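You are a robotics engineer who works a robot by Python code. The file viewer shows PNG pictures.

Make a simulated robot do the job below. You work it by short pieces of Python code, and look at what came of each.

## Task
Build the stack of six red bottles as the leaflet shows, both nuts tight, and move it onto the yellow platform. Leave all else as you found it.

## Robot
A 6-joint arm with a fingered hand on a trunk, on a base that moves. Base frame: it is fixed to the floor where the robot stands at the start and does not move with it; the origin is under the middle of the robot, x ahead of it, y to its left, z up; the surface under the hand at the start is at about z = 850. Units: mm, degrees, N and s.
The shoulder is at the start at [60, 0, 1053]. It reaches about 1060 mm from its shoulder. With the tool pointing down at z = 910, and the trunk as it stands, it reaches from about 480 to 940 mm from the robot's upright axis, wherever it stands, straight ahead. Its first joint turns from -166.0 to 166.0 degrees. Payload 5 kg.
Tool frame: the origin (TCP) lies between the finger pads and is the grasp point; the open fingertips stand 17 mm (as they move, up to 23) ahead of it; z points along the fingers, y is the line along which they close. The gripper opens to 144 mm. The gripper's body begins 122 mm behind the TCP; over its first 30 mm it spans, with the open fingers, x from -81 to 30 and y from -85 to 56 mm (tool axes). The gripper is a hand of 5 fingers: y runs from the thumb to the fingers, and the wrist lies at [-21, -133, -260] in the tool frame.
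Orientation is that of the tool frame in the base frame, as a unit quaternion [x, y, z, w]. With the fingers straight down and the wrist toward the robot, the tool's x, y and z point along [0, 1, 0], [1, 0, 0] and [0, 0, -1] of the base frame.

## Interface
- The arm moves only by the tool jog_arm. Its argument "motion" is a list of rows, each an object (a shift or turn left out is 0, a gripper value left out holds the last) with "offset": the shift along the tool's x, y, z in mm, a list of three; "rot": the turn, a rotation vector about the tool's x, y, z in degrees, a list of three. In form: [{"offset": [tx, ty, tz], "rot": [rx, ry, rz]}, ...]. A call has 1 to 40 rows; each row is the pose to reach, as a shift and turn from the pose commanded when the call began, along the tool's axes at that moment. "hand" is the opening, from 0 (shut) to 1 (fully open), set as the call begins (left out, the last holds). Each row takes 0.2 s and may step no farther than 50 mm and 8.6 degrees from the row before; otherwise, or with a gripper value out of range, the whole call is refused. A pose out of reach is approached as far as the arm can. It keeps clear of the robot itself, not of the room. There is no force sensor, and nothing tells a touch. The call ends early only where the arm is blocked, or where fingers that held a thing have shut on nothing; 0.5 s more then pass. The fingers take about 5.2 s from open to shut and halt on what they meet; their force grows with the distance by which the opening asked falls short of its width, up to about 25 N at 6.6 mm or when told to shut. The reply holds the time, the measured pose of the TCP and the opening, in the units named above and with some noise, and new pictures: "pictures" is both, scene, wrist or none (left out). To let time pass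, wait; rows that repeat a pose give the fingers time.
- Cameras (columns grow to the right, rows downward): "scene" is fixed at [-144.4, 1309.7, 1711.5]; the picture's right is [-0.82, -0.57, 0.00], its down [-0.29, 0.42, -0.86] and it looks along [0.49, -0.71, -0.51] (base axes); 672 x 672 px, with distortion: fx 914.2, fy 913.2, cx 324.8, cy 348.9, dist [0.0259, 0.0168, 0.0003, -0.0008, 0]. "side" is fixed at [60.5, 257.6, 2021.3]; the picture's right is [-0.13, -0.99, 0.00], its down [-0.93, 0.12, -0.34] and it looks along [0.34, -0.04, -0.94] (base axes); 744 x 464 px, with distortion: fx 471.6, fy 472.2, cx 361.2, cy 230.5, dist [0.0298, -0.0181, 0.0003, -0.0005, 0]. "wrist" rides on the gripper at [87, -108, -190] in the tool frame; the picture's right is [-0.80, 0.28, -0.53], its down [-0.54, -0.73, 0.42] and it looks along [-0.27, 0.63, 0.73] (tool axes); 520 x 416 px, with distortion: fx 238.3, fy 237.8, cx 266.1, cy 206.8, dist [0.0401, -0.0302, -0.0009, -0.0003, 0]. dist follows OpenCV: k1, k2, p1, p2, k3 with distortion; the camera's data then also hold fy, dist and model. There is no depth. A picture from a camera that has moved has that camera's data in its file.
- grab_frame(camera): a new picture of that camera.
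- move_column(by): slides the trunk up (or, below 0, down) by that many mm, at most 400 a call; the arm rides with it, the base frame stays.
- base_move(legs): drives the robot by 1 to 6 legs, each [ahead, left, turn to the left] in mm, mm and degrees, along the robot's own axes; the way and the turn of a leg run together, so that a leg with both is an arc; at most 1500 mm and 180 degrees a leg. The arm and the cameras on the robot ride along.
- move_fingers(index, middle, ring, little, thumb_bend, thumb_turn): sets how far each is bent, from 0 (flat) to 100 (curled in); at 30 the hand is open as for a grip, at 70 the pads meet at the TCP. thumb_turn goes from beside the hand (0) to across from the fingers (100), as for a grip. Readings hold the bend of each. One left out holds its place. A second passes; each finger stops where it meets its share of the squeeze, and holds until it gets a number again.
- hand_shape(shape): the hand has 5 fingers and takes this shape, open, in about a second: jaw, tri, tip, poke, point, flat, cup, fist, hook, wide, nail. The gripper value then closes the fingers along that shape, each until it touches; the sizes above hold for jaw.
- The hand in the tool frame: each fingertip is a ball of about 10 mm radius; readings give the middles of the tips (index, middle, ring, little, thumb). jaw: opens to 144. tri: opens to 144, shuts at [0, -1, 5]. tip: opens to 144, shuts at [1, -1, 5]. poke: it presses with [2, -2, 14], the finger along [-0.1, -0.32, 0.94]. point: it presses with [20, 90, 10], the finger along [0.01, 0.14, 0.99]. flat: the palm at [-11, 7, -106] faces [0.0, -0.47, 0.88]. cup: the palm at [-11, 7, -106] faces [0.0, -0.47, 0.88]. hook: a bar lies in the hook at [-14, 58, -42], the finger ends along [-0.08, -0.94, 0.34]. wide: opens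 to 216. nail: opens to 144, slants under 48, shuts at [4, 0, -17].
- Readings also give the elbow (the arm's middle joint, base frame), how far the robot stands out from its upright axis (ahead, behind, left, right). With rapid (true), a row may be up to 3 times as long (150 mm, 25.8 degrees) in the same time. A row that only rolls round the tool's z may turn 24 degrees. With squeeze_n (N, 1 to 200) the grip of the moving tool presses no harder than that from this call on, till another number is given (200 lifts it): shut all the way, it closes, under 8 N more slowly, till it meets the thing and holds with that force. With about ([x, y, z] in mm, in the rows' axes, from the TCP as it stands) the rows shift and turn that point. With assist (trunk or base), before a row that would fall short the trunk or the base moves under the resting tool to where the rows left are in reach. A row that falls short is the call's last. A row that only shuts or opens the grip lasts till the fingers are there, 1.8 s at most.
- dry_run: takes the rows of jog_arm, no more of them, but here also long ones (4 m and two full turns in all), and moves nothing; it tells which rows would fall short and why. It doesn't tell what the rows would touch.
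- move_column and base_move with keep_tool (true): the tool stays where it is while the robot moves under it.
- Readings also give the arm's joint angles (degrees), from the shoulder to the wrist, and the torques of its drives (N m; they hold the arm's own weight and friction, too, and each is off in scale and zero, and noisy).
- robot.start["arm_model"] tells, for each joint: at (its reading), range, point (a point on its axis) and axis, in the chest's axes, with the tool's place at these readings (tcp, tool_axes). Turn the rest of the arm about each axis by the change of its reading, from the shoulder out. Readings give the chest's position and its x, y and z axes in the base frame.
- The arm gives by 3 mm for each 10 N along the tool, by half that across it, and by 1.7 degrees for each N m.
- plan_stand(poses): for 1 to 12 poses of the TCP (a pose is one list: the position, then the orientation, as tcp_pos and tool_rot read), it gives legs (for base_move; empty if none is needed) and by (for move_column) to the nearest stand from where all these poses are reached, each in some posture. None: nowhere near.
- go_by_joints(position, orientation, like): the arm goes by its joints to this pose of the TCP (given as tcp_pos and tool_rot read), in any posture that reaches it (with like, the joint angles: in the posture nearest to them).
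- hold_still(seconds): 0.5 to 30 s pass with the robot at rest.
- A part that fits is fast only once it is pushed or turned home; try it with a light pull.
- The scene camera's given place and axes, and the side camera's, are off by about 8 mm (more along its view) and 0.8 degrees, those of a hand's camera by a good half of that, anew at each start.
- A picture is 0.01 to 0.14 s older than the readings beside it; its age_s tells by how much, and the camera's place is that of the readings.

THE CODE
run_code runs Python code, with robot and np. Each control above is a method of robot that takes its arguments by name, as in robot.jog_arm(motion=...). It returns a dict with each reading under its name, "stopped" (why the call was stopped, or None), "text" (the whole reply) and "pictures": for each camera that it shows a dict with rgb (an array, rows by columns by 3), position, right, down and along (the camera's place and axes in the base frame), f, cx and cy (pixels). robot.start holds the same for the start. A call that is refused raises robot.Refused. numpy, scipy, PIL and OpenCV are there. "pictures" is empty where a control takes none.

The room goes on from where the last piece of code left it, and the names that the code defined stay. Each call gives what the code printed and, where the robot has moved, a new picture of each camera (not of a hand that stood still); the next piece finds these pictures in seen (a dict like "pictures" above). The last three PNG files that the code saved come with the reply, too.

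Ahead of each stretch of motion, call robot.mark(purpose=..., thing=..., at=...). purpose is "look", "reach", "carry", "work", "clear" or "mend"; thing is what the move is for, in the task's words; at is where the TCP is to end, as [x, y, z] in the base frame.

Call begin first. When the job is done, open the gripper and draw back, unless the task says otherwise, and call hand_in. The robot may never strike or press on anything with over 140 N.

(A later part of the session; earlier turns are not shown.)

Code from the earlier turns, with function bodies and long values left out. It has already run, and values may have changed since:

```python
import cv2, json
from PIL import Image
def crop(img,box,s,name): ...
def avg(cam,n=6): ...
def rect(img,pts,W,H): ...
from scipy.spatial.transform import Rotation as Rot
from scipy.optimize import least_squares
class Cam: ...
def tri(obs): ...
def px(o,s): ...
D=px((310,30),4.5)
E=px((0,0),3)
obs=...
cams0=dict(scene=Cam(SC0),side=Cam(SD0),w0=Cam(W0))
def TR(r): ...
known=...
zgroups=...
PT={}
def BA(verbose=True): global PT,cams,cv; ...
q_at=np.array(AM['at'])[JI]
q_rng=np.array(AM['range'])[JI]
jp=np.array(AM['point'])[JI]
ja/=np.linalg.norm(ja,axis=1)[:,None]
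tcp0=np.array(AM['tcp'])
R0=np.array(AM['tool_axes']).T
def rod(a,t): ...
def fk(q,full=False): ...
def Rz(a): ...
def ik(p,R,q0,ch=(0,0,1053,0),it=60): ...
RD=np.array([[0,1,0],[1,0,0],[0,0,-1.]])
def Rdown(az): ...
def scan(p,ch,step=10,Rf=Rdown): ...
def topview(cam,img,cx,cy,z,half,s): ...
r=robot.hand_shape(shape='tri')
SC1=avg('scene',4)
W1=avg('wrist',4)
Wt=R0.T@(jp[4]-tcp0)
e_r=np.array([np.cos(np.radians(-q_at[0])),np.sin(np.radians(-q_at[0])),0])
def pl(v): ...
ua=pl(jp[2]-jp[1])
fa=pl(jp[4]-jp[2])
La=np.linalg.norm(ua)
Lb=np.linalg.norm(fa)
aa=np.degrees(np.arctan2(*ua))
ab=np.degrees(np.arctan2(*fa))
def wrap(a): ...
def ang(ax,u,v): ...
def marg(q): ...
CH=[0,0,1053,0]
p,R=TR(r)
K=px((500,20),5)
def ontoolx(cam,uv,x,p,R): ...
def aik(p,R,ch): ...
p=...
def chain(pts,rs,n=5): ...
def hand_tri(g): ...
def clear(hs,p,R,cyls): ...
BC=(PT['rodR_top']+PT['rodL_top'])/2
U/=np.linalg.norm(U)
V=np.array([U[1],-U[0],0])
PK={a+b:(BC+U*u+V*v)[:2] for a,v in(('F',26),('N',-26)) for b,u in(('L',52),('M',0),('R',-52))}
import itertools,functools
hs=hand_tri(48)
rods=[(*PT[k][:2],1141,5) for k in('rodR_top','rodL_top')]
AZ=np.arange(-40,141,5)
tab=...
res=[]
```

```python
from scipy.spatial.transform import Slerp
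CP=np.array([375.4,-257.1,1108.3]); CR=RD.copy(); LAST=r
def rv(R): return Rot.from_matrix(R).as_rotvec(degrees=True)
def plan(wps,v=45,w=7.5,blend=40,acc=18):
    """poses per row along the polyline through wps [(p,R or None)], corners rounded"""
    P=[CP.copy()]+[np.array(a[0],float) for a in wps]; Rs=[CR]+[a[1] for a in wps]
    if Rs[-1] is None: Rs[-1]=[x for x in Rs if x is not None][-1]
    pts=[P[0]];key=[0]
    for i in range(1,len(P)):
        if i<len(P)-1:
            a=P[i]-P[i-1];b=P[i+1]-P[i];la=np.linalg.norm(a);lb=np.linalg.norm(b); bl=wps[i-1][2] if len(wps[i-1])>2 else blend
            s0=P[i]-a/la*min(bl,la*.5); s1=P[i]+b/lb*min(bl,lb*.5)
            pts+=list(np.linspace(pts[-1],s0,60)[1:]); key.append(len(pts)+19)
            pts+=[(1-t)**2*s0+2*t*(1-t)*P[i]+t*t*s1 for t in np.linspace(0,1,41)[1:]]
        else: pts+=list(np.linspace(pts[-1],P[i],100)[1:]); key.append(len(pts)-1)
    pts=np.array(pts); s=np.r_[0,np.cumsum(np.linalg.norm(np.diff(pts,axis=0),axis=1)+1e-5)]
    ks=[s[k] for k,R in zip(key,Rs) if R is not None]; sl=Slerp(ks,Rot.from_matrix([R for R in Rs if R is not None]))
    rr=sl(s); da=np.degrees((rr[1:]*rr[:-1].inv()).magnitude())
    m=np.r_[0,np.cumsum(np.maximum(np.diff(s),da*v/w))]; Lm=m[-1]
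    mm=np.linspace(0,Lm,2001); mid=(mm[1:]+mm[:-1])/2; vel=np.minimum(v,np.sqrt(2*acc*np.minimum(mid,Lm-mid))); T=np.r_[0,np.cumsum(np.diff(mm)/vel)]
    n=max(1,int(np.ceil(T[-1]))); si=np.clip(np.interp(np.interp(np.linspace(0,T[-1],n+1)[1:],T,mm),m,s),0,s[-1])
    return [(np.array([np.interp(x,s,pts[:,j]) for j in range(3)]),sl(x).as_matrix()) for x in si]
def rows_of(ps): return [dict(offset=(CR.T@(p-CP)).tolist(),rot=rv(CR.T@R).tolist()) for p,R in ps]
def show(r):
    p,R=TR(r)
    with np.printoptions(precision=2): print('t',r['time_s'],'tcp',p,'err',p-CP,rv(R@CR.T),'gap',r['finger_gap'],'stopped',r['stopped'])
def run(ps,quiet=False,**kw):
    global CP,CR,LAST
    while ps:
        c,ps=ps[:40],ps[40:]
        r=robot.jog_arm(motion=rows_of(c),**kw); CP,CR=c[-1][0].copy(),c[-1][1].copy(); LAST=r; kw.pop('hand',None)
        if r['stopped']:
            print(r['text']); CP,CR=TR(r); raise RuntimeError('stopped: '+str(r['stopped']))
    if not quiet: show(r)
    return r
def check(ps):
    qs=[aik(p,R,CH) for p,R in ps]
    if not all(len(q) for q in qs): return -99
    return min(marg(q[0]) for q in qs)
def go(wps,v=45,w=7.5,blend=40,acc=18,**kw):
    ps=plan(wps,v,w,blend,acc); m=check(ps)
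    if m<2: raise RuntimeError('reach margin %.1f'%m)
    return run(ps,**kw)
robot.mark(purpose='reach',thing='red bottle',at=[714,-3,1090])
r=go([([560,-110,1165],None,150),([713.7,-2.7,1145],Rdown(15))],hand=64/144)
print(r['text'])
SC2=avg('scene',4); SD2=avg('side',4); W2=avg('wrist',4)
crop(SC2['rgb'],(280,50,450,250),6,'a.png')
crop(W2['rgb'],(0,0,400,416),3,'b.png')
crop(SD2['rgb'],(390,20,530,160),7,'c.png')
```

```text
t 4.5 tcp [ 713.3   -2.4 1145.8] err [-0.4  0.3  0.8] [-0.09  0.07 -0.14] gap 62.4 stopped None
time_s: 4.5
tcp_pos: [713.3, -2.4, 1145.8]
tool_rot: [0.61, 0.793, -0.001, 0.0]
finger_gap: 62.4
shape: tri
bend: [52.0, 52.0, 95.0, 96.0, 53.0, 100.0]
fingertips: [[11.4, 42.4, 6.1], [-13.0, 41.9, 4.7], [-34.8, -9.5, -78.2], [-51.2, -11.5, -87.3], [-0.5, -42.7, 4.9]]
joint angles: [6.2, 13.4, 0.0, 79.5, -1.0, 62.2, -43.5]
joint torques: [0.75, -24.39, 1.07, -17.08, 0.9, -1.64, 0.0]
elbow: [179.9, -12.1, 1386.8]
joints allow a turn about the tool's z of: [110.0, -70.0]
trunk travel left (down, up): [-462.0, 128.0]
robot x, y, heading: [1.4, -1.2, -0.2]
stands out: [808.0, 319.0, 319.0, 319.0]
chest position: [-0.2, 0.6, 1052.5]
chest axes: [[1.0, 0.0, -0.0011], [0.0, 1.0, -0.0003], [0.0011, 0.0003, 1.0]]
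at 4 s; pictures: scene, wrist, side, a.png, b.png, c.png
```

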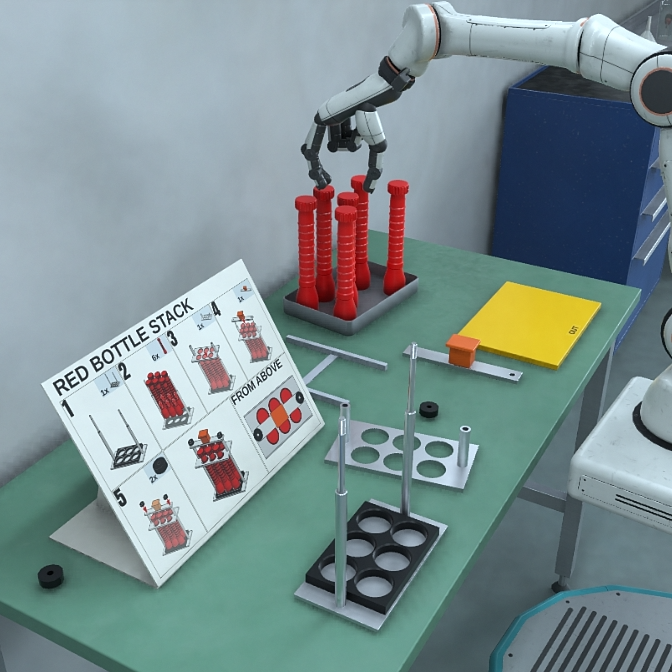

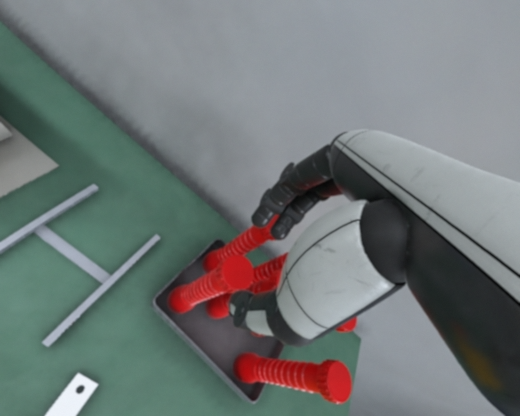

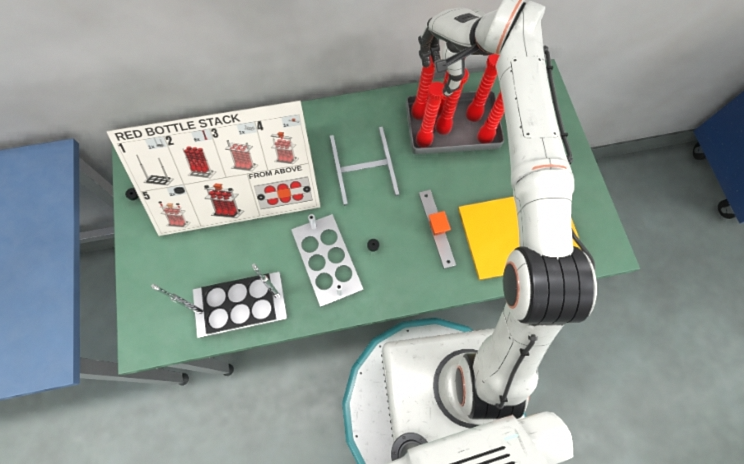

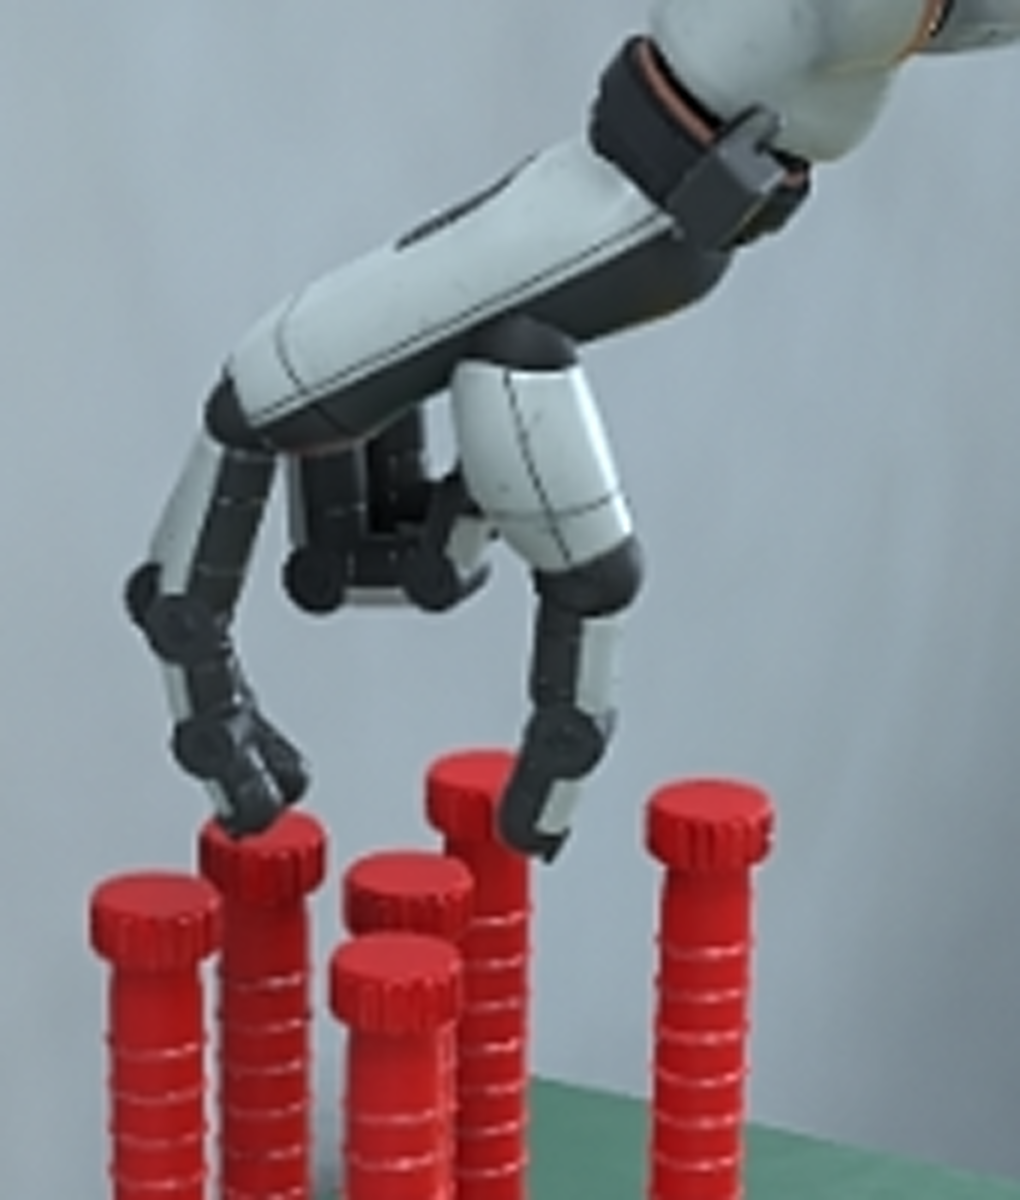

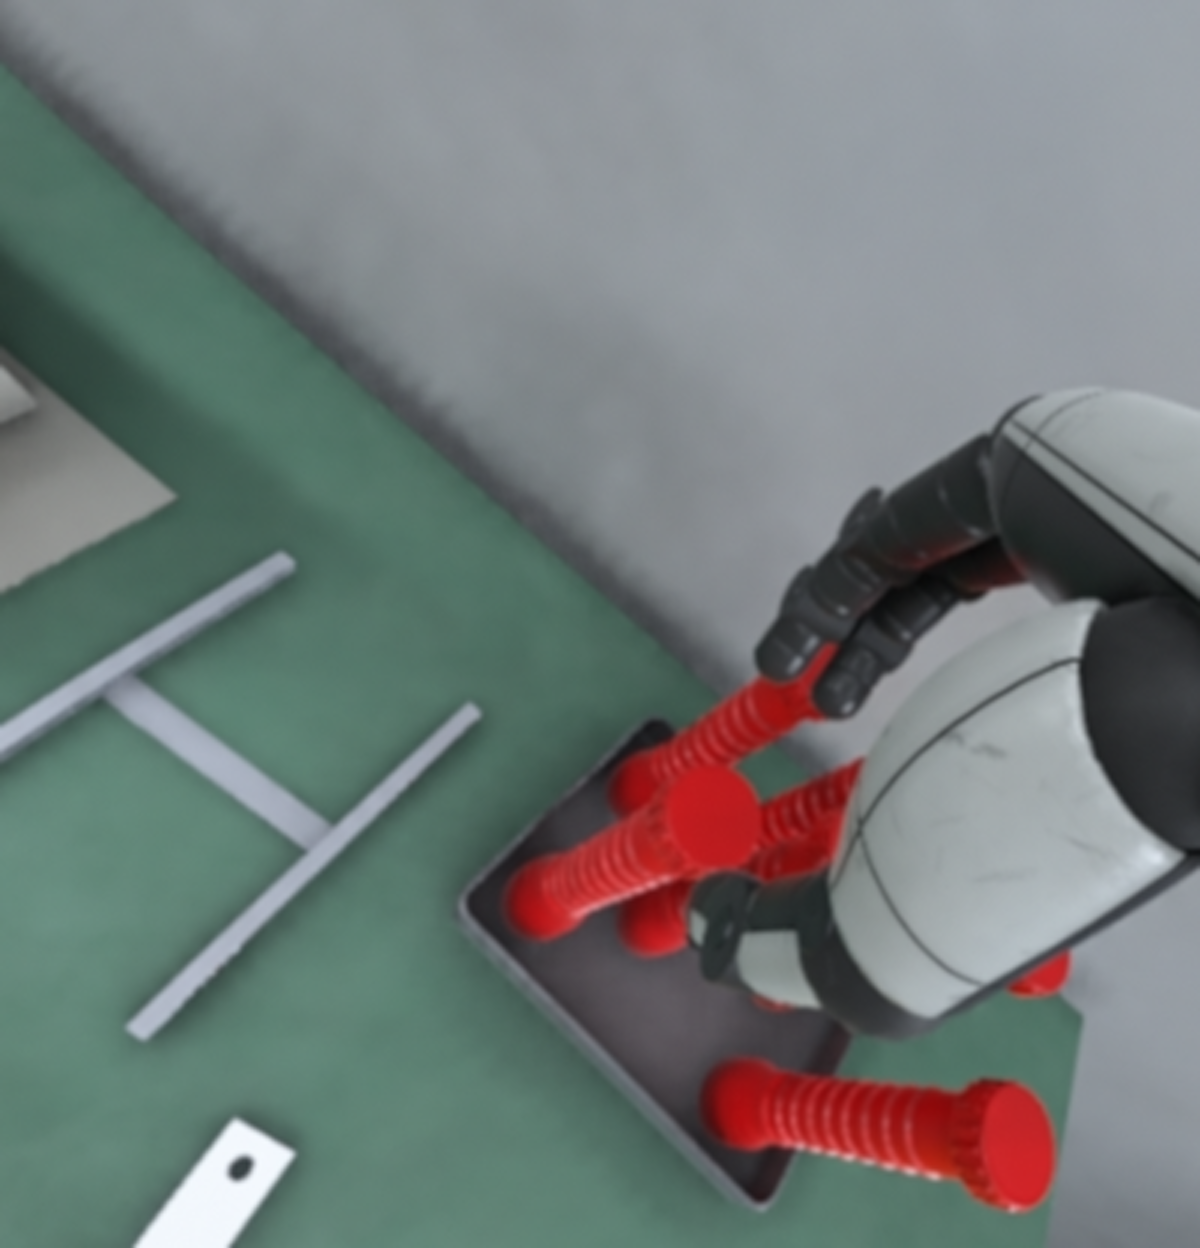

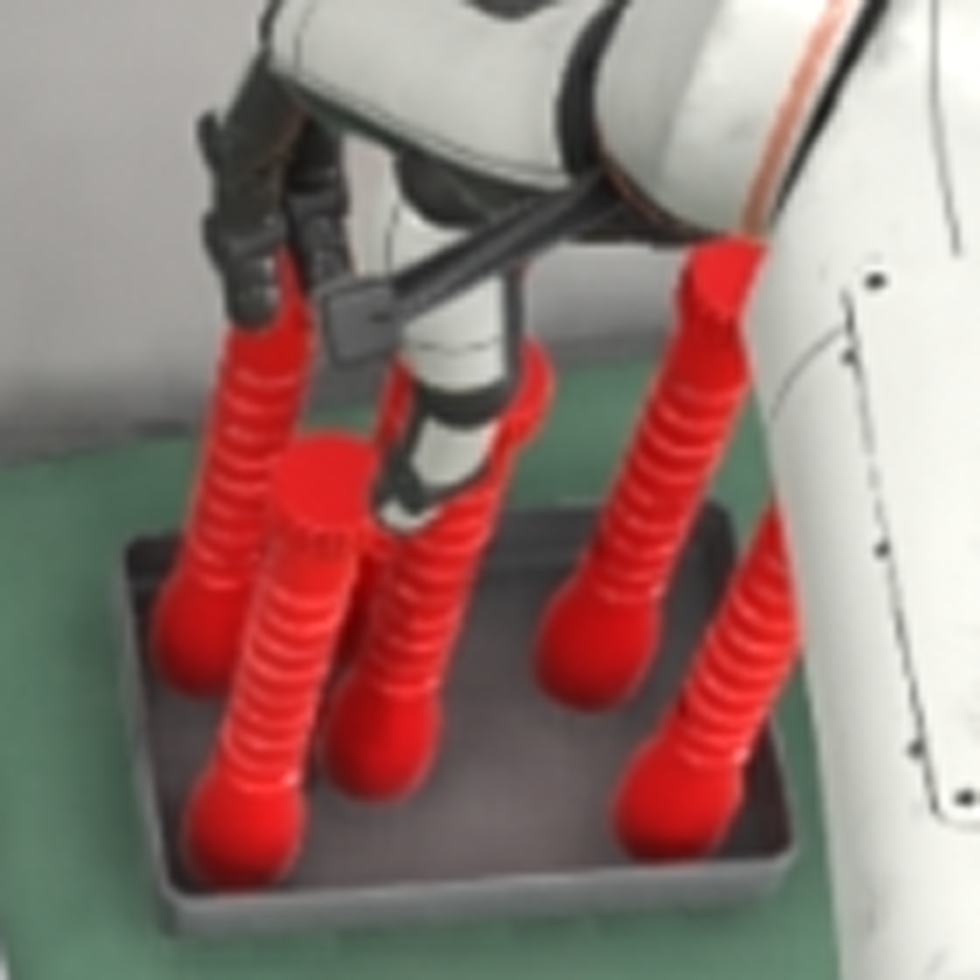

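```python
cams0['w2']=Cam(W2)
obs['c4']['w2']=E(716,816); obs['c6']['w2']=E(1018,1146); obs['barF']['w2']=E(241,1168)
obs['bar_FL']=dict(w2=E(236,1118),w0=E(279,387),side=D(491,730)); obs['bar_FR']=dict(w2=E(296,1154),w0=E(333,416),side=D(543,718))
obs['t_FR']=dict(w2=E(1083,1016),side=D(1098,131))
obs['lfoot']=dict(w2=E(177,496),w0=E(93,9))
zgroups[9]=['barN','barF','bar_FL','bar_FR']; zgroups.append(['t_FR','t_NR'])
p,R=TR(r); tips=np.array(r['fingertips'])@R.T+p
K=px((280,50),6);K2=px((390,20),7)
known+=[('scene',tips[0],K(247,808),1.),('scene',tips[4],K(533,822),1.),('scene',tips[1],K(281,778),1.),('side',tips[0],K2(253,300),1.),('w2',tips[0],E(783,655),1.5),('w2',tips[1],E(838,693),1.5)]
BA()
```

```text
[[ 0.73 -2.5   9.63 -0.32 -0.04 -0.29]
 [-1.24 -0.73 14.81  0.33 -0.28  0.42]
 [ 4.82  1.3   6.01  0.12 -0.29  0.04]] 
 [[2.83 2.54 2.85 0.09 0.1  0.08]
 [2.26 2.35 1.94 0.12 0.1  0.1 ]
 [1.12 0.96 1.5  0.1  0.13 0.09]] cost 48.400186313872055 135
rodR_top [ 330.   424.3 1140.1] [1.3 1.3 1.5] max res 0.1
rodR_sh [ 330.1  424.3 1036.1] [1.3 1.3 1.6] max res 0.4
rodL_top [ 313.6  611.2 1140.1] [1.5 1.4 1.5] max res 0.2
rodL_sh [ 313.6  611.2 1036.1] [1.5 1.4 1.6] max res 0.6
tubeF [500.3 319.8 925.7] [1.4 1.3 1.6] max res 0.1
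tubeN [319.  271.9 925.7] [1.2 1.4 1.6] max res 0.1
nut1 [430.2 173.9 869.4] [1.3 1.4 1.7] max res 0.3
barN [364.7  -9.3 859.8] [1.1 1.3 1.6] max res 0.3
barF [551.4  16.3 859.8] [1.3 1.2 1.6] max res 0.3
pl_FL [498.6 378.2 859.2] [1.5 1.3 1.7] max res 0.4
pl_NL [290.8 322.4 859.3] [1.3 1.4 1.7] max res 0.2
pl_NR [320.4 212.6 859.2] [1.3 1.4 1.7] max res 0.4
b_FL [372.5 629.8 858.5] [1.6 1.5 1.7] max res 0.4
b_NL [254.9 619.9 858.5] [1.6 1.5 1.7] max res 0.6
b_NR [272.6 406.1 858.4] [1.4 1.4 1.7] max res 0.2
b_FR [391.7 416.3 858.5] [1.4 1.4 1.7] max res 0.1
h_FL [480.3  26.4 902.6] [1.2 1.2 1.5] max res 0.4
h_FR [484.6 -13.9 902.6] [1.2 1.2 1.5] max res 1.1
h_NR [433.6 -19.  902.7] [1.1 1.2 1.5] max res 0.6
h_NL [429.9  20.2 902.7] [1.1 1.3 1.5] max res 1.1
c1 [ 803.7   -6.4 1092.7] [1.5 1.4 1.2] max res 0.3
c2 [ 808.8  -72.8 1092.6] [1.5 1.3 1.2] max res 0.4
c3 [ 778.3 -158.8 1092.6] [1.5 1.4 1.2] max res 0.4
c4 [ 714.4   -6.2 1092.7] [1.2 1.1 1.2] max res 0.1
c5 [ 748.9  -65.7 1092.8] [1.4 1.3 1.2] max res 0.7
c6 [ 703.9 -175.5 1092.7] [1.3 1.3 1.2] max res 0.4
y_FL [508.2 -63.1 862. ] [1.4 1.3 1.6] max res 0.3
y_FR [ 528.4 -342.7  862. ] [1.5 1.7 1.6] max res 0.2
y_NL [309.3 -77.9 861.9] [1.1 1.3 1.6] max res 0.4
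y_NR [ 330.2 -355.8  862. ] [1.4 1.9 1.6] max res 0.2
t_NR [ 290.9 -491.5  847.1] [1.4 2.5 2.3] max res 0.1
nut2 [646.9 783.  869.4] [2.  1.6 1.7] max res 0.2
lf_BL [524.6 716.  856.9] [1.8 1.6 1.8] max res 0.5
lf_BR [553.8 297.5 857. ] [1.5 1.4 1.8] max res 0.5
lf_TL [ 673.9  725.2 1116.9] [1.9 1.5 1.4] max res 0.1
lf_TR [ 702.1  307.8 1116.9] [1.5 1.3 1.4] max res 0.3
bar_FL [563.2  33.4 859.8] [1.3 1.2 1.6] max res 0.3
bar_FR [566.9   2.  859.8] [1.3 1.2 1.6] max res 0.5
t_FR [ 948.5 -442.3  847.1] [2.6 2.7 2.3] max res 0.1
lfoot [745.8 311.7 855.4] [1.8 1.8 2.5] max res 0.2
scene [0.7 0.7]
scene [0.8 0.2]
side [0.2 1.6]
side [ 0.5 -0.3]
scene [-0.2  0. ]
scene [-0.4  0.2]
scene [-1.1 -0.1]
side [0.3 0. ]
w2 [0.2 0.6]
w2 [ 0.7 -0.2]
at 4 s; pictures: none, as the robot has not moved
```

```python
GO=np.array([-0.8,1.5,0])
def grip(hand,n=1,**kw): return run([(CP.copy(),CR.copy())]*n,hand=hand,**kw)
def snap(n=3):
    global SC,SD,W,cw
    SC=avg('scene',n); SD=avg('side',n); W=avg('wrist',n); cw=Cam(W).corr(cv[12:18])
R=Rdown(15); tgt=np.r_[PT['c4'][:2],1088]-R@GO
go([(tgt,R)],v=20,acc=10)
r=grip(0,squeeze_n=15); print(r['text'])
snap()
crop(SC['rgb'],(280,120,450,330),5,'a.png')
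crop(W['rgb'],(130,150,370,350),4,'b.png')
```

```text
t 5.9 tcp [ 713.3   -5.6 1087.8] err [ 0.56  0.26 -0.2 ] [ 0.07  0.09 -0.14] gap 62.4 stopped None
t 8.0 tcp [ 713.2   -5.5 1087.7] err [ 0.46  0.36 -0.3 ] [-0.09  0.07 -0.14] gap 30.0 stopped None
time_s: 8.0
tcp_pos: [713.2, -5.5, 1087.7]
tool_rot: [0.61, 0.793, -0.001, 0.0]
finger_gap: 30.0
shape: tri
bend: [62.0, 62.0, 99.0, 100.0, 61.0, 100.0]
fingertips: [[13.1, 23.2, 5.9], [-13.4, 25.2, 5.4], [-35.5, -10.0, -85.8], [-50.9, -9.8, -94.6], [0.7, -27.0, 4.1]]
joint angles: [6.6, 13.7, 0.0, 87.0, 3.8, 53.3, -44.2]
joint torques: [-0.04, -26.43, 1.3, -16.75, 0.87, -1.51, -0.01]
elbow: [180.6, -15.2, 1386.8]
joints allow a turn about the tool's z of: [120.0, -80.0]
trunk travel left (down, up): [-462.0, 128.0]
robot x, y, heading: [1.4, -1.2, -0.2]
stands out: [797.0, 319.0, 319.0, 319.0]
chest position: [-0.1, 0.6, 1052.5]
chest axes: [[1.0, 0.0, -0.0012], [0.0, 1.0, -0.0003], [0.0012, 0.0003, 1.0]]
at 8 s; pictures: scene, wrist, side, a.png, b.png
```

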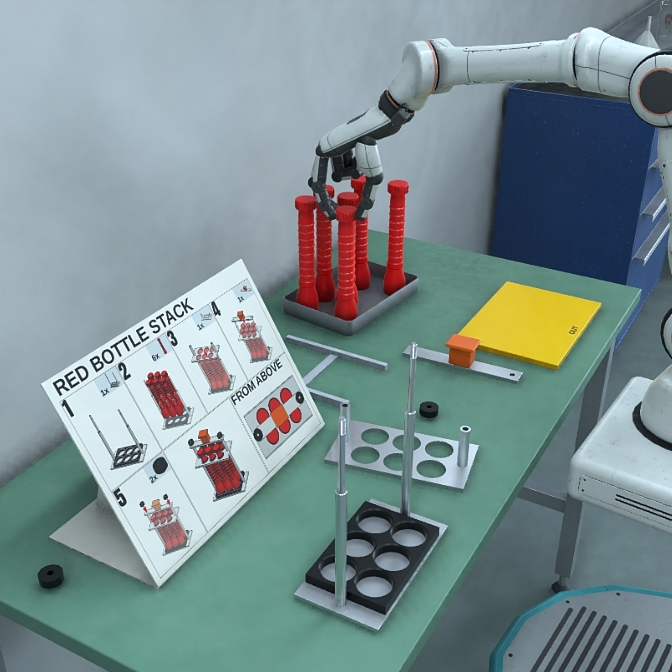

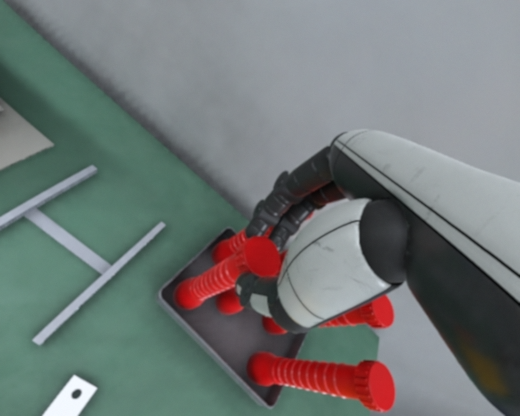

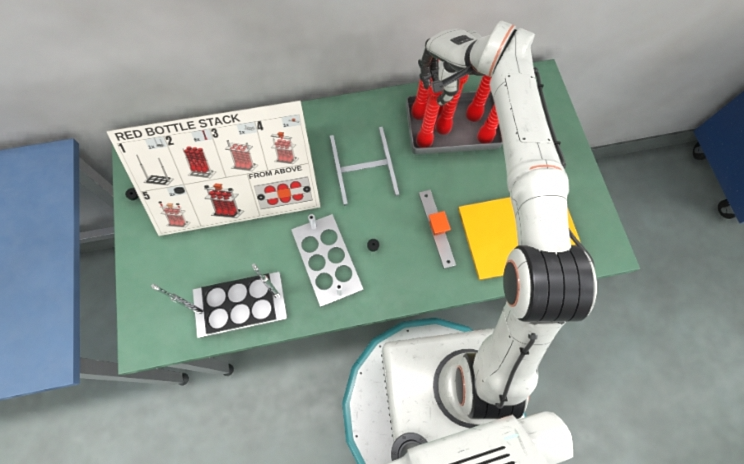

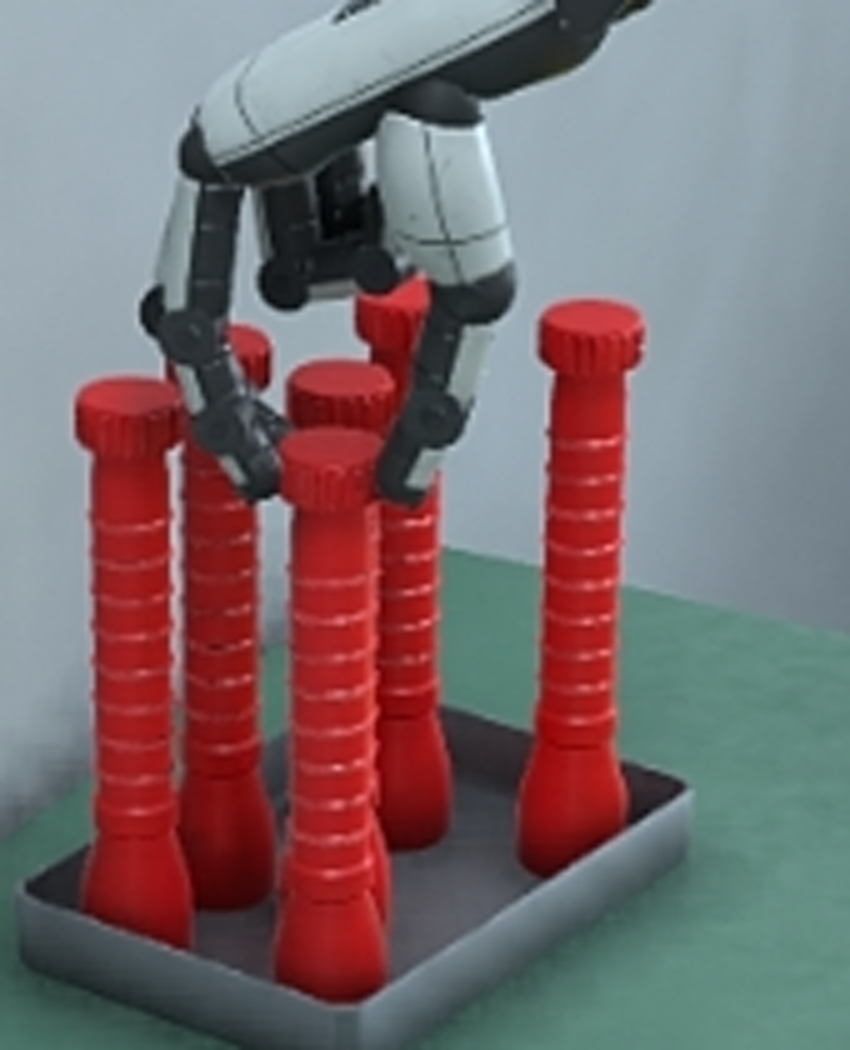

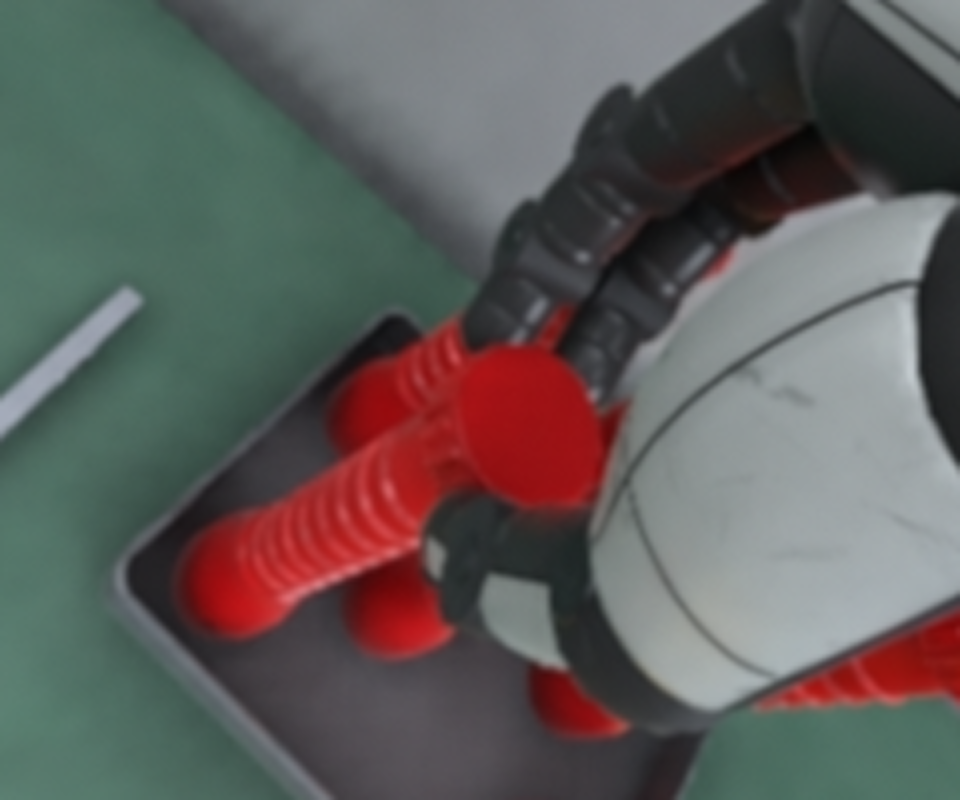

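```python
WREF=W; REFPOSE=TR(r)
def setbase():
    global BC,U,V,PK
    BC=(PT['rodR_top']+PT['rodL_top'])/2; U=PT['rodL_top']-PT['rodR_top'];U[2]=0;U/=np.linalg.norm(U);V=np.array([U[1],-U[0],0])
    PK={a+b:(BC+U*u+V*v)[:2] for a,v in(('F',26),('N',-26)) for b,u in(('L',52),('M',0),('R',-52))}
setbase(); print(PK)
R=Rdown(80); pk=PK['NR']
robot.mark(purpose='carry',thing='red bottle',at=[*map(float,pk),1093])
r=go([(CP+[0,0,108],CR,45),([520,220,1200],None,120),([430,520,1196],None,80),([*pk,1190],R,20),([*pk,1128],R)],v=40,acc=10)
print(r['fingertips'])
snap()
crop(SC['rgb'],(290,250,530,640),3.3,'a.png')
crop(W['rgb'],(0,0,400,416),3,'b.png')
crop(SD['rgb'],(140,220,330,370),6,'c.png')
```

```text
{'FL': array([343.2, 571.8]), 'FM': array([347.7, 520. ]), 'FR': array([352.3, 468.2]), 'NL': array([291.4, 567.3]), 'NM': array([295.9, 515.5]), 'NR': array([300.5, 463.7])}
t 14.1 tcp [ 302.7  463.8 1128.4] err [2.22 0.13 0.4 ] [0.01 0.11 0.24] gap 30.5 stopped None
[[11.3, 24.3, 5.4], [-11.5, 24.2, 5.1], [-35.5, -6.0, -93.2], [-52.9, -8.0, -100.0], [0.7, -27.0, 4.1]]
at 14 s; pictures: scene, wrist, side, a.png, b.png, c.png
```

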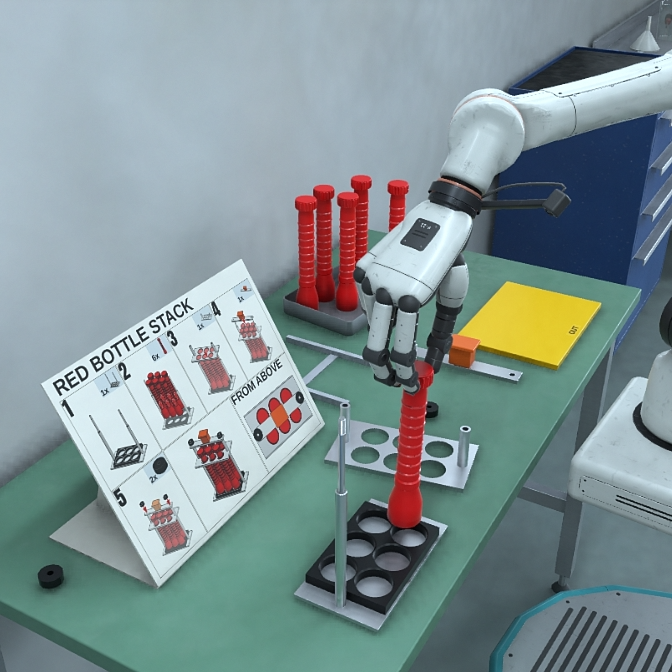

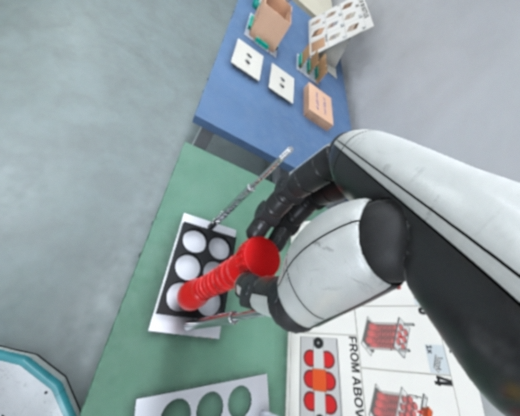

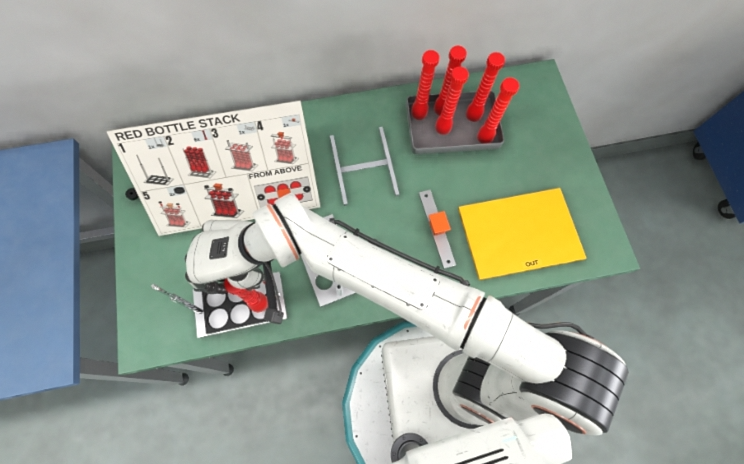

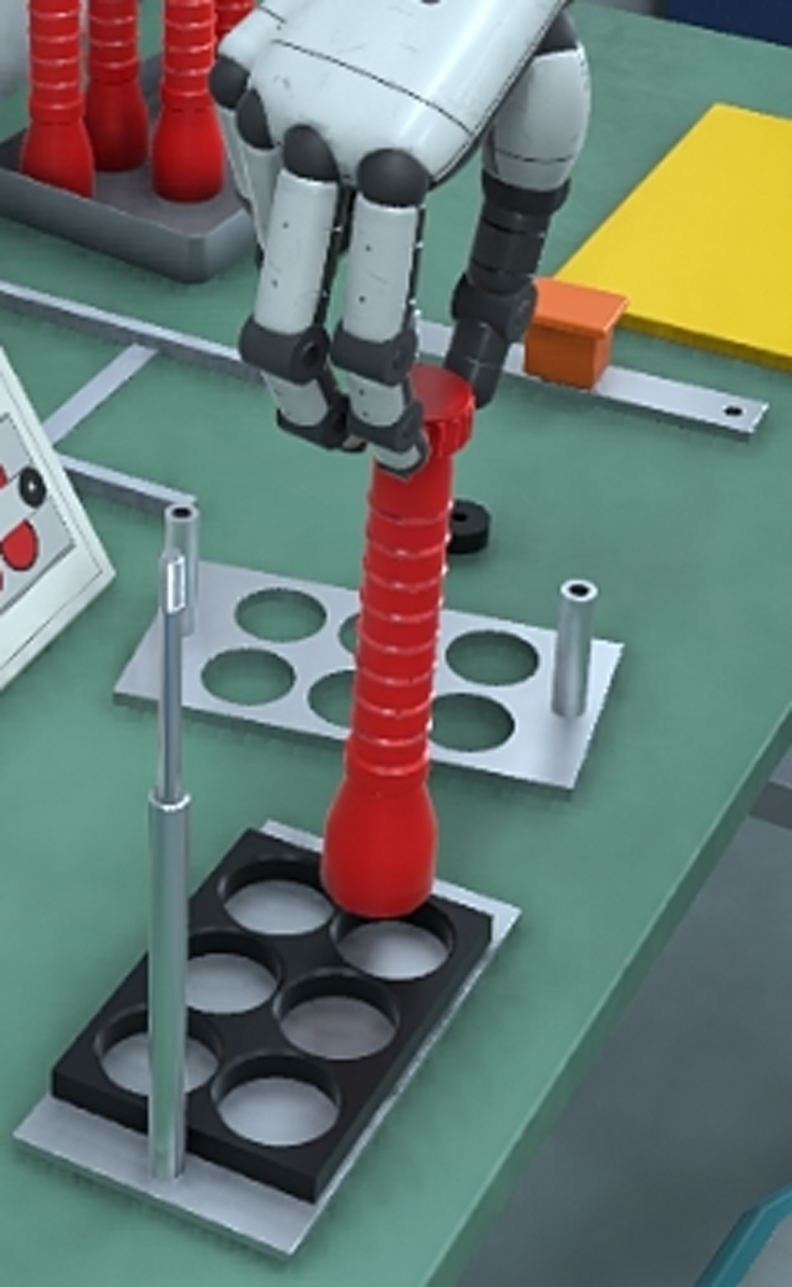

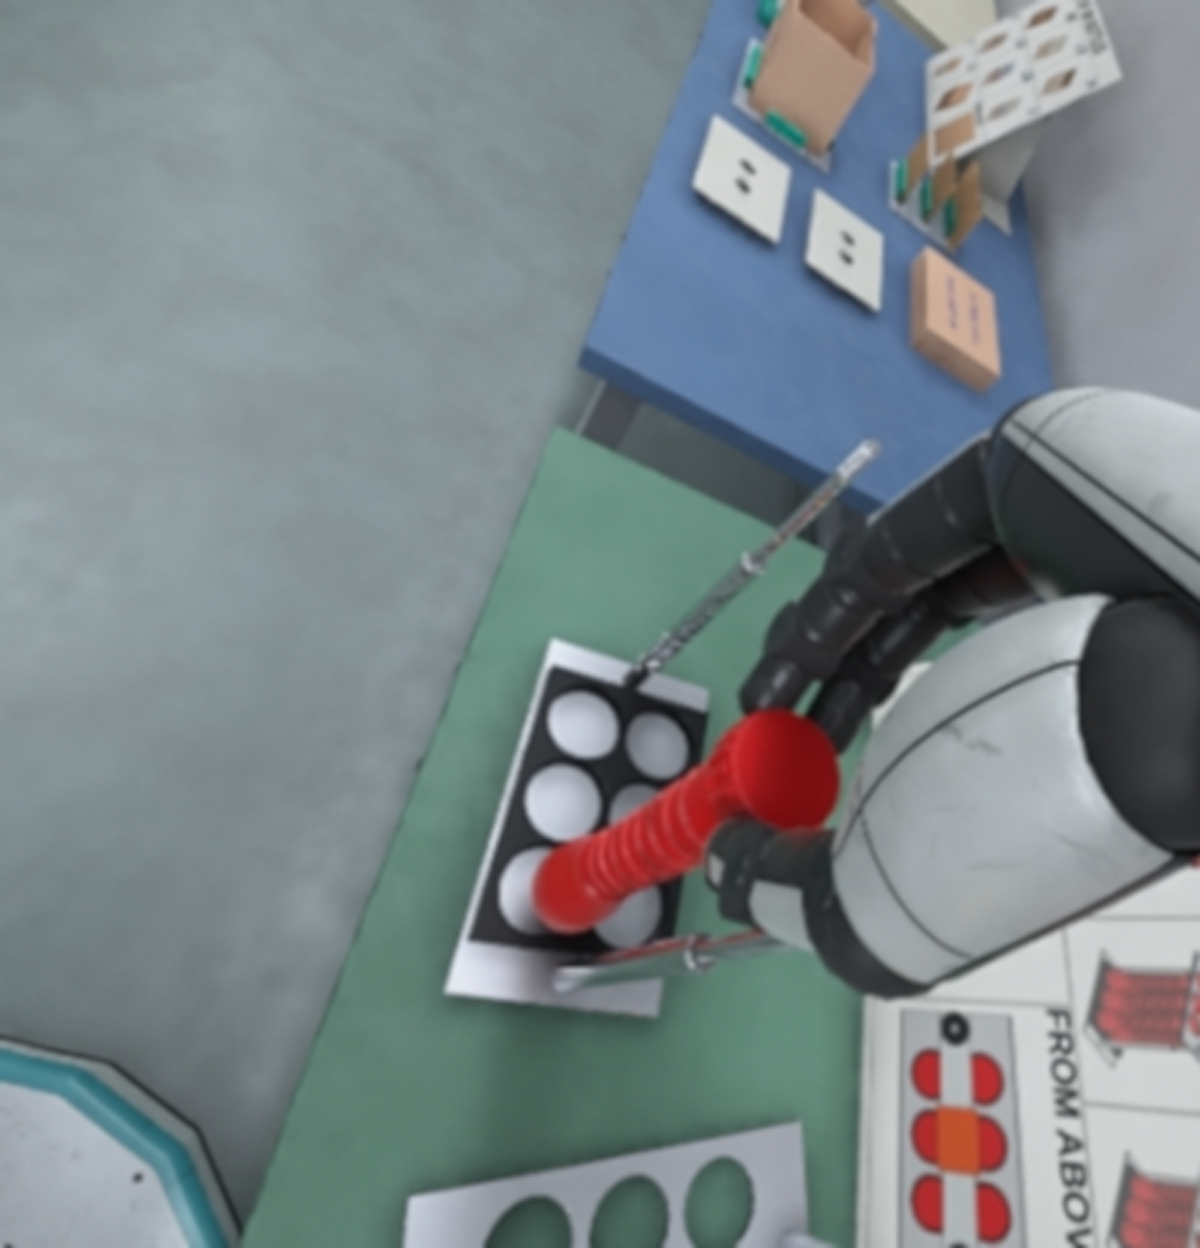

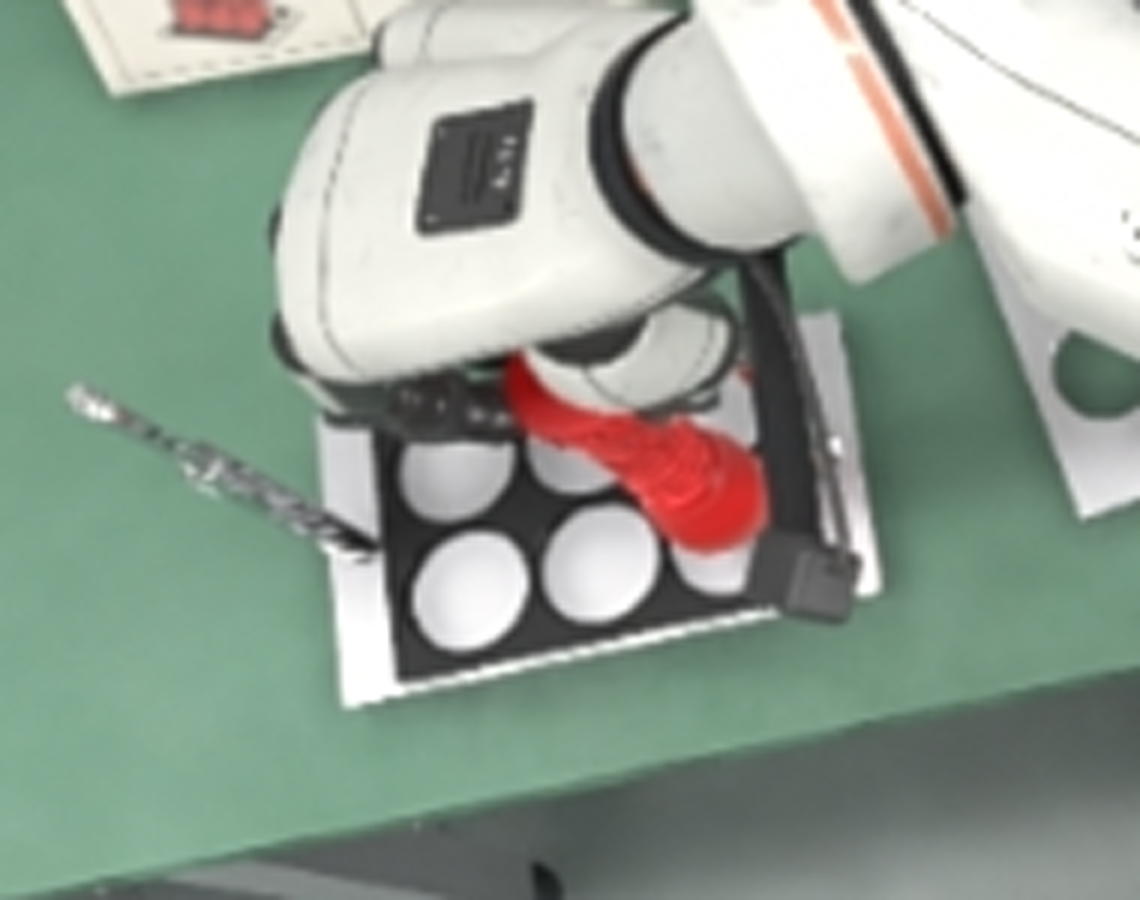

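```python
cams0['w3']=Cam(W); W3=W
for k,uv in dict(b_NL=E(553,638),b_NR=E(445,993),b_FR=E(658,1017),b_FL=E(710,690),rodL_top=E(873,445),rodL_sh=E(751,566),pl_NL=E(409,1196),pl_FL=E(801,1122)).items():
    print(k,cw.proj(PT[k])-uv); obs[k]['w3']=uv
BA(False); setbase(); print(PK); cw=Cam(W).corr(cv[12:18])
for k in ['rodR_top','rodL_top','c1','c2','c3','c5','c6','b_NL','pl_NL','nut1']: print(k,PT[k])
def redness(img):
    f=img.astype(np.float32); return f[...,0]-np.maximum(f[...,1],f[...,2])
def red_edges(img,thr=45,s=4):
    m=cv2.resize(redness(img),None,fx=s,fy=s,interpolation=cv2.INTER_CUBIC)>thr
    cs,_=cv2.findContours(m.astype(np.uint8),cv2.RETR_LIST,cv2.CHAIN_APPROX_NONE)
    return ((np.concatenate(cs).reshape(-1,2)+.5)/s-.5)[::3]
PH=np.array([0,2,6,12,25,35,45,55,62,70,200,215,222,222.5,238,240.]); PR=np.array([17,19.5,21.3,22,22,21.8,20.5,18,16,15.6,15.6,14.6,14.3,19,19,18.])
hh=np.linspace(0,240,481)
def bres(x,data,PR_=None):
    top=x[:3]; a=np.array([-x[3],-x[4],240.]); a/=np.linalg.norm(a); bot=top-240*a; rr=np.interp(hh,PH,PR if PR_ is None else PR_); out=[]
    for c,d in data:
        o=c-bot; t=(hh[None]-o@a)/(d@a)[:,None]; op=o-a*(o@a); dp=d-np.outer(d@a,a)
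        rad=np.sqrt(np.maximum(op@op+2*t*(dp@op)[:,None]+t*t*(dp*dp).sum(1)[:,None],0)); out.append((rad-rr).min(1))
    return out
def fitbottle(top0,views,d0=(0,0),draw=True,prof=False):
    global PR
    x=np.r_[top0,d0]; ed=[red_edges(im) for c,im in views]; data=[(c.c,c.ray(e)) for (c,im),e in zip(views,ed)]
    for gate in(14,5,2.5):
        ms=[np.abs(v)<gate for v in bres(x,data)]; dd=[(c,d[m]) for (c,d),m in zip(data,ms)]
        x=least_squares(lambda x:np.concatenate(bres(x,dd)+[(x[:3]-top0)*[.1,.1,1]]),x,loss='cauchy',f_scale=gate/4,diff_step=None,x_scale=1).x
    if prof:
        s=least_squares(lambda y:np.concatenate(bres(y[:5],dd,y[5:])+[(y[5:]-PR)*.5,(y[2:3]-top0[2])*3]),np.r_[x,PR],loss='cauchy',f_scale=.6); x=s.x[:5];PR=s.x[5:];print(PR)
    rs=bres(x,dd); print('fit top',x[:3],'foot',x[:2]+x[3:],'lean',x[3:],'n',[len(v) for v in rs],'mad',[round(float(np.median(np.abs(v))),2) if len(v) else None for v in rs])
    if draw:
        ims=[]
        for (c,im),e,m in zip(views,ed,ms):
            q=c.proj(np.array([x[:3],x[:3]+[x[3],x[4],-240]])); ce=q.mean(0); h=int(np.abs(q[0]-q[1]).max()/2+30); x0,y0=max(0,int(ce[0]-h)),max(0,int(ce[1]-h)); s=600/(2*h)
            o=cv2.warpAffine(im,np.array([[s,0,(-x0+.5)*s-.5],[0,s,(-y0+.5)*s-.5]]),(600,600),flags=cv2.INTER_CUBIC)
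            for h_ in(6,240):
                th=np.linspace(0,6.283,30); rr=np.interp(h_,PH,PR); Q=x[:3]+np.array([x[3],x[4],-240])*(1-h_/240)+np.c_[rr*np.cos(th),rr*np.sin(th),0*th]
                for u in c.proj(Q): cv2.circle(o,tuple(int(v) for v in (u-[x0,y0]+.5)*s),1,(255,255,0),-1)
            ims.append(o)
        Image.fromarray(np.hstack(ims)).save('fit.png')
    return x
def views(): return [(cams['scene'],SC['rgb']),(cams['side'],SD['rgb']),(cw,W['rgb'])]
p,R=TR(LAST)
x=fitbottle(p+[0,0,5],views(),prof=True)
for i in range(3): fitbottle(x[:3],[views()[j] for j in range(3) if j!=i],x[3:],draw=False)
fitbottle(REFPOSE[0]+[0,0,5],[(Cam(WREF).corr(cv[12:18]),WREF['rgb'])],draw=False)
```

```text
b_NL [0.1 1.9]
b_NR [0.1 1.2]
b_FR [-0.1  1. ]
b_FL [-0.8  1.6]
rodL_top [-0.5  2.2]
rodL_sh [0.1 0.8]
pl_NL [0.3 2.3]
pl_FL [-0.5  1. ]
[[ 1.41 -5.2   6.62 -0.21 -0.02 -0.27]
 [-0.16 -1.64 12.76  0.41 -0.21  0.41]
 [ 5.35  1.64  5.9   0.15 -0.15  0.03]] 
 [[2.25 1.98 2.12 0.07 0.08 0.07]
 [2.01 2.13 1.28 0.1  0.1  0.08]
 [1.01 0.82 1.09 0.09 0.12 0.07]] cost 56.58420732826588 151
{'FL': array([342.2, 572.4]), 'FM': array([346.8, 520.6]), 'FR': array([351.3, 468.8]), 'NL': array([290.4, 567.8]), 'NM': array([295., 516.]), 'NR': array([299.5, 464.2])}
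rodR_top [ 329.1  424.8 1141.5]
rodL_top [ 312.6  611.8 1141.6]
c1 [ 803.7   -6.4 1092.4]
c2 [ 808.7  -72.7 1092.3]
c3 [ 778.1 -158.9 1092.3]
c5 [ 748.7  -65.7 1092.5]
c6 [ 703.6 -175.6 1092.4]
b_NL [253.2 621.2 859.6]
pl_NL [289.2 323.7 860.1]
nut1 [429.1 174.6 869.9]
[16.6 18.8 22.1 22.8 21.9 21.6 19.  15.7 16.3 15.4 15.  13.6 14.3 19.  20.1 18.9]
fit top [ 301.8  464.5 1133.3] foot [309.1 464.9] lean [7.3 0.4] n [444, 112, 294] mad [0.33, 0.58, 0.41]
fit top [ 301.   463.8 1134.5] foot [308.7 464.6] lean [7.7 0.8] n [111, 295] mad [0.52, 0.42]
fit top [ 301.8  464.4 1133.2] foot [309.2 464.9] lean [7.3 0.5] n [445, 295] mad [0.34, 0.4]
fit top [ 301.5  465.  1133.4] foot [309.1 465. ] lean [7.6 0.1] n [446, 111] mad [0.34, 0.46]
fit top [ 701.1    0.1 1115.4] foot [710.9  -6.5] lean [ 9.8 -6.6] n [215] mad [0.42]
at 14 s; pictures: fit.png
```

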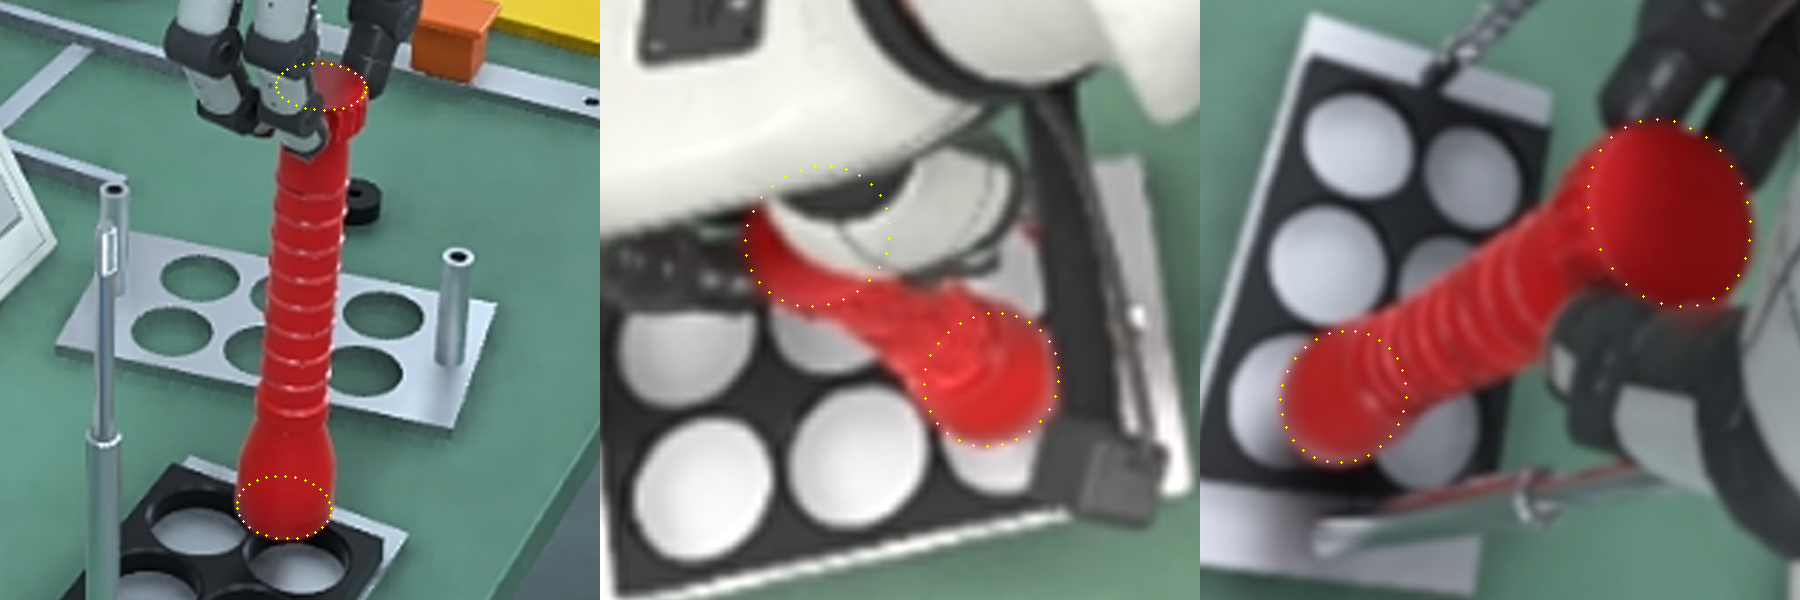

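```python
def rot_to(a,b):
    a=a/np.linalg.norm(a);b=np.array(b,float)/np.linalg.norm(b);c=np.cross(a,b);n=np.linalg.norm(c)
    return rod(c/n,np.arctan2(n,a@b)) if n>1e-9 else np.eye(3)
def bpose(x,pk,zf):
    p,R=TR(LAST); Q=rot_to(np.array([-x[3],-x[4],240.]),[0,0,1])
    return np.r_[pk,zf+240]-Q@(x[:3]-p)-(p-CP),Q@CR
r=go([(*bpose(x,PK['NR'],884),5),bpose(x,PK['NR'],859.0)],v=8,acc=5)
snap(); x=fitbottle(TR(r)[0]+[0,0,5],views()); print(PK['NR'],r['fingertips'])
```

```text
t 16.0 tcp [ 298.7  465.  1102.1] err [0.61 1.62 8.41] [ 0.45 -0.29  0.01] gap 31.0 stopped None
fit top [ 299.8  465.3 1109.2] foot [294.9 463.2] lean [-4.9 -2. ] n [441, 111, 317] mad [0.28, 1.12, 0.66]
[299.5 464.2] [[12.3, 23.3, 5.3], [-12.9, 24.6, 4.5], [-35.5, -6.0, -93.2], [-52.9, -8.0, -100.0], [-0.8, -27.9, 3.8]]
at 16 s; pictures: scene, wrist, side, fit.png
```

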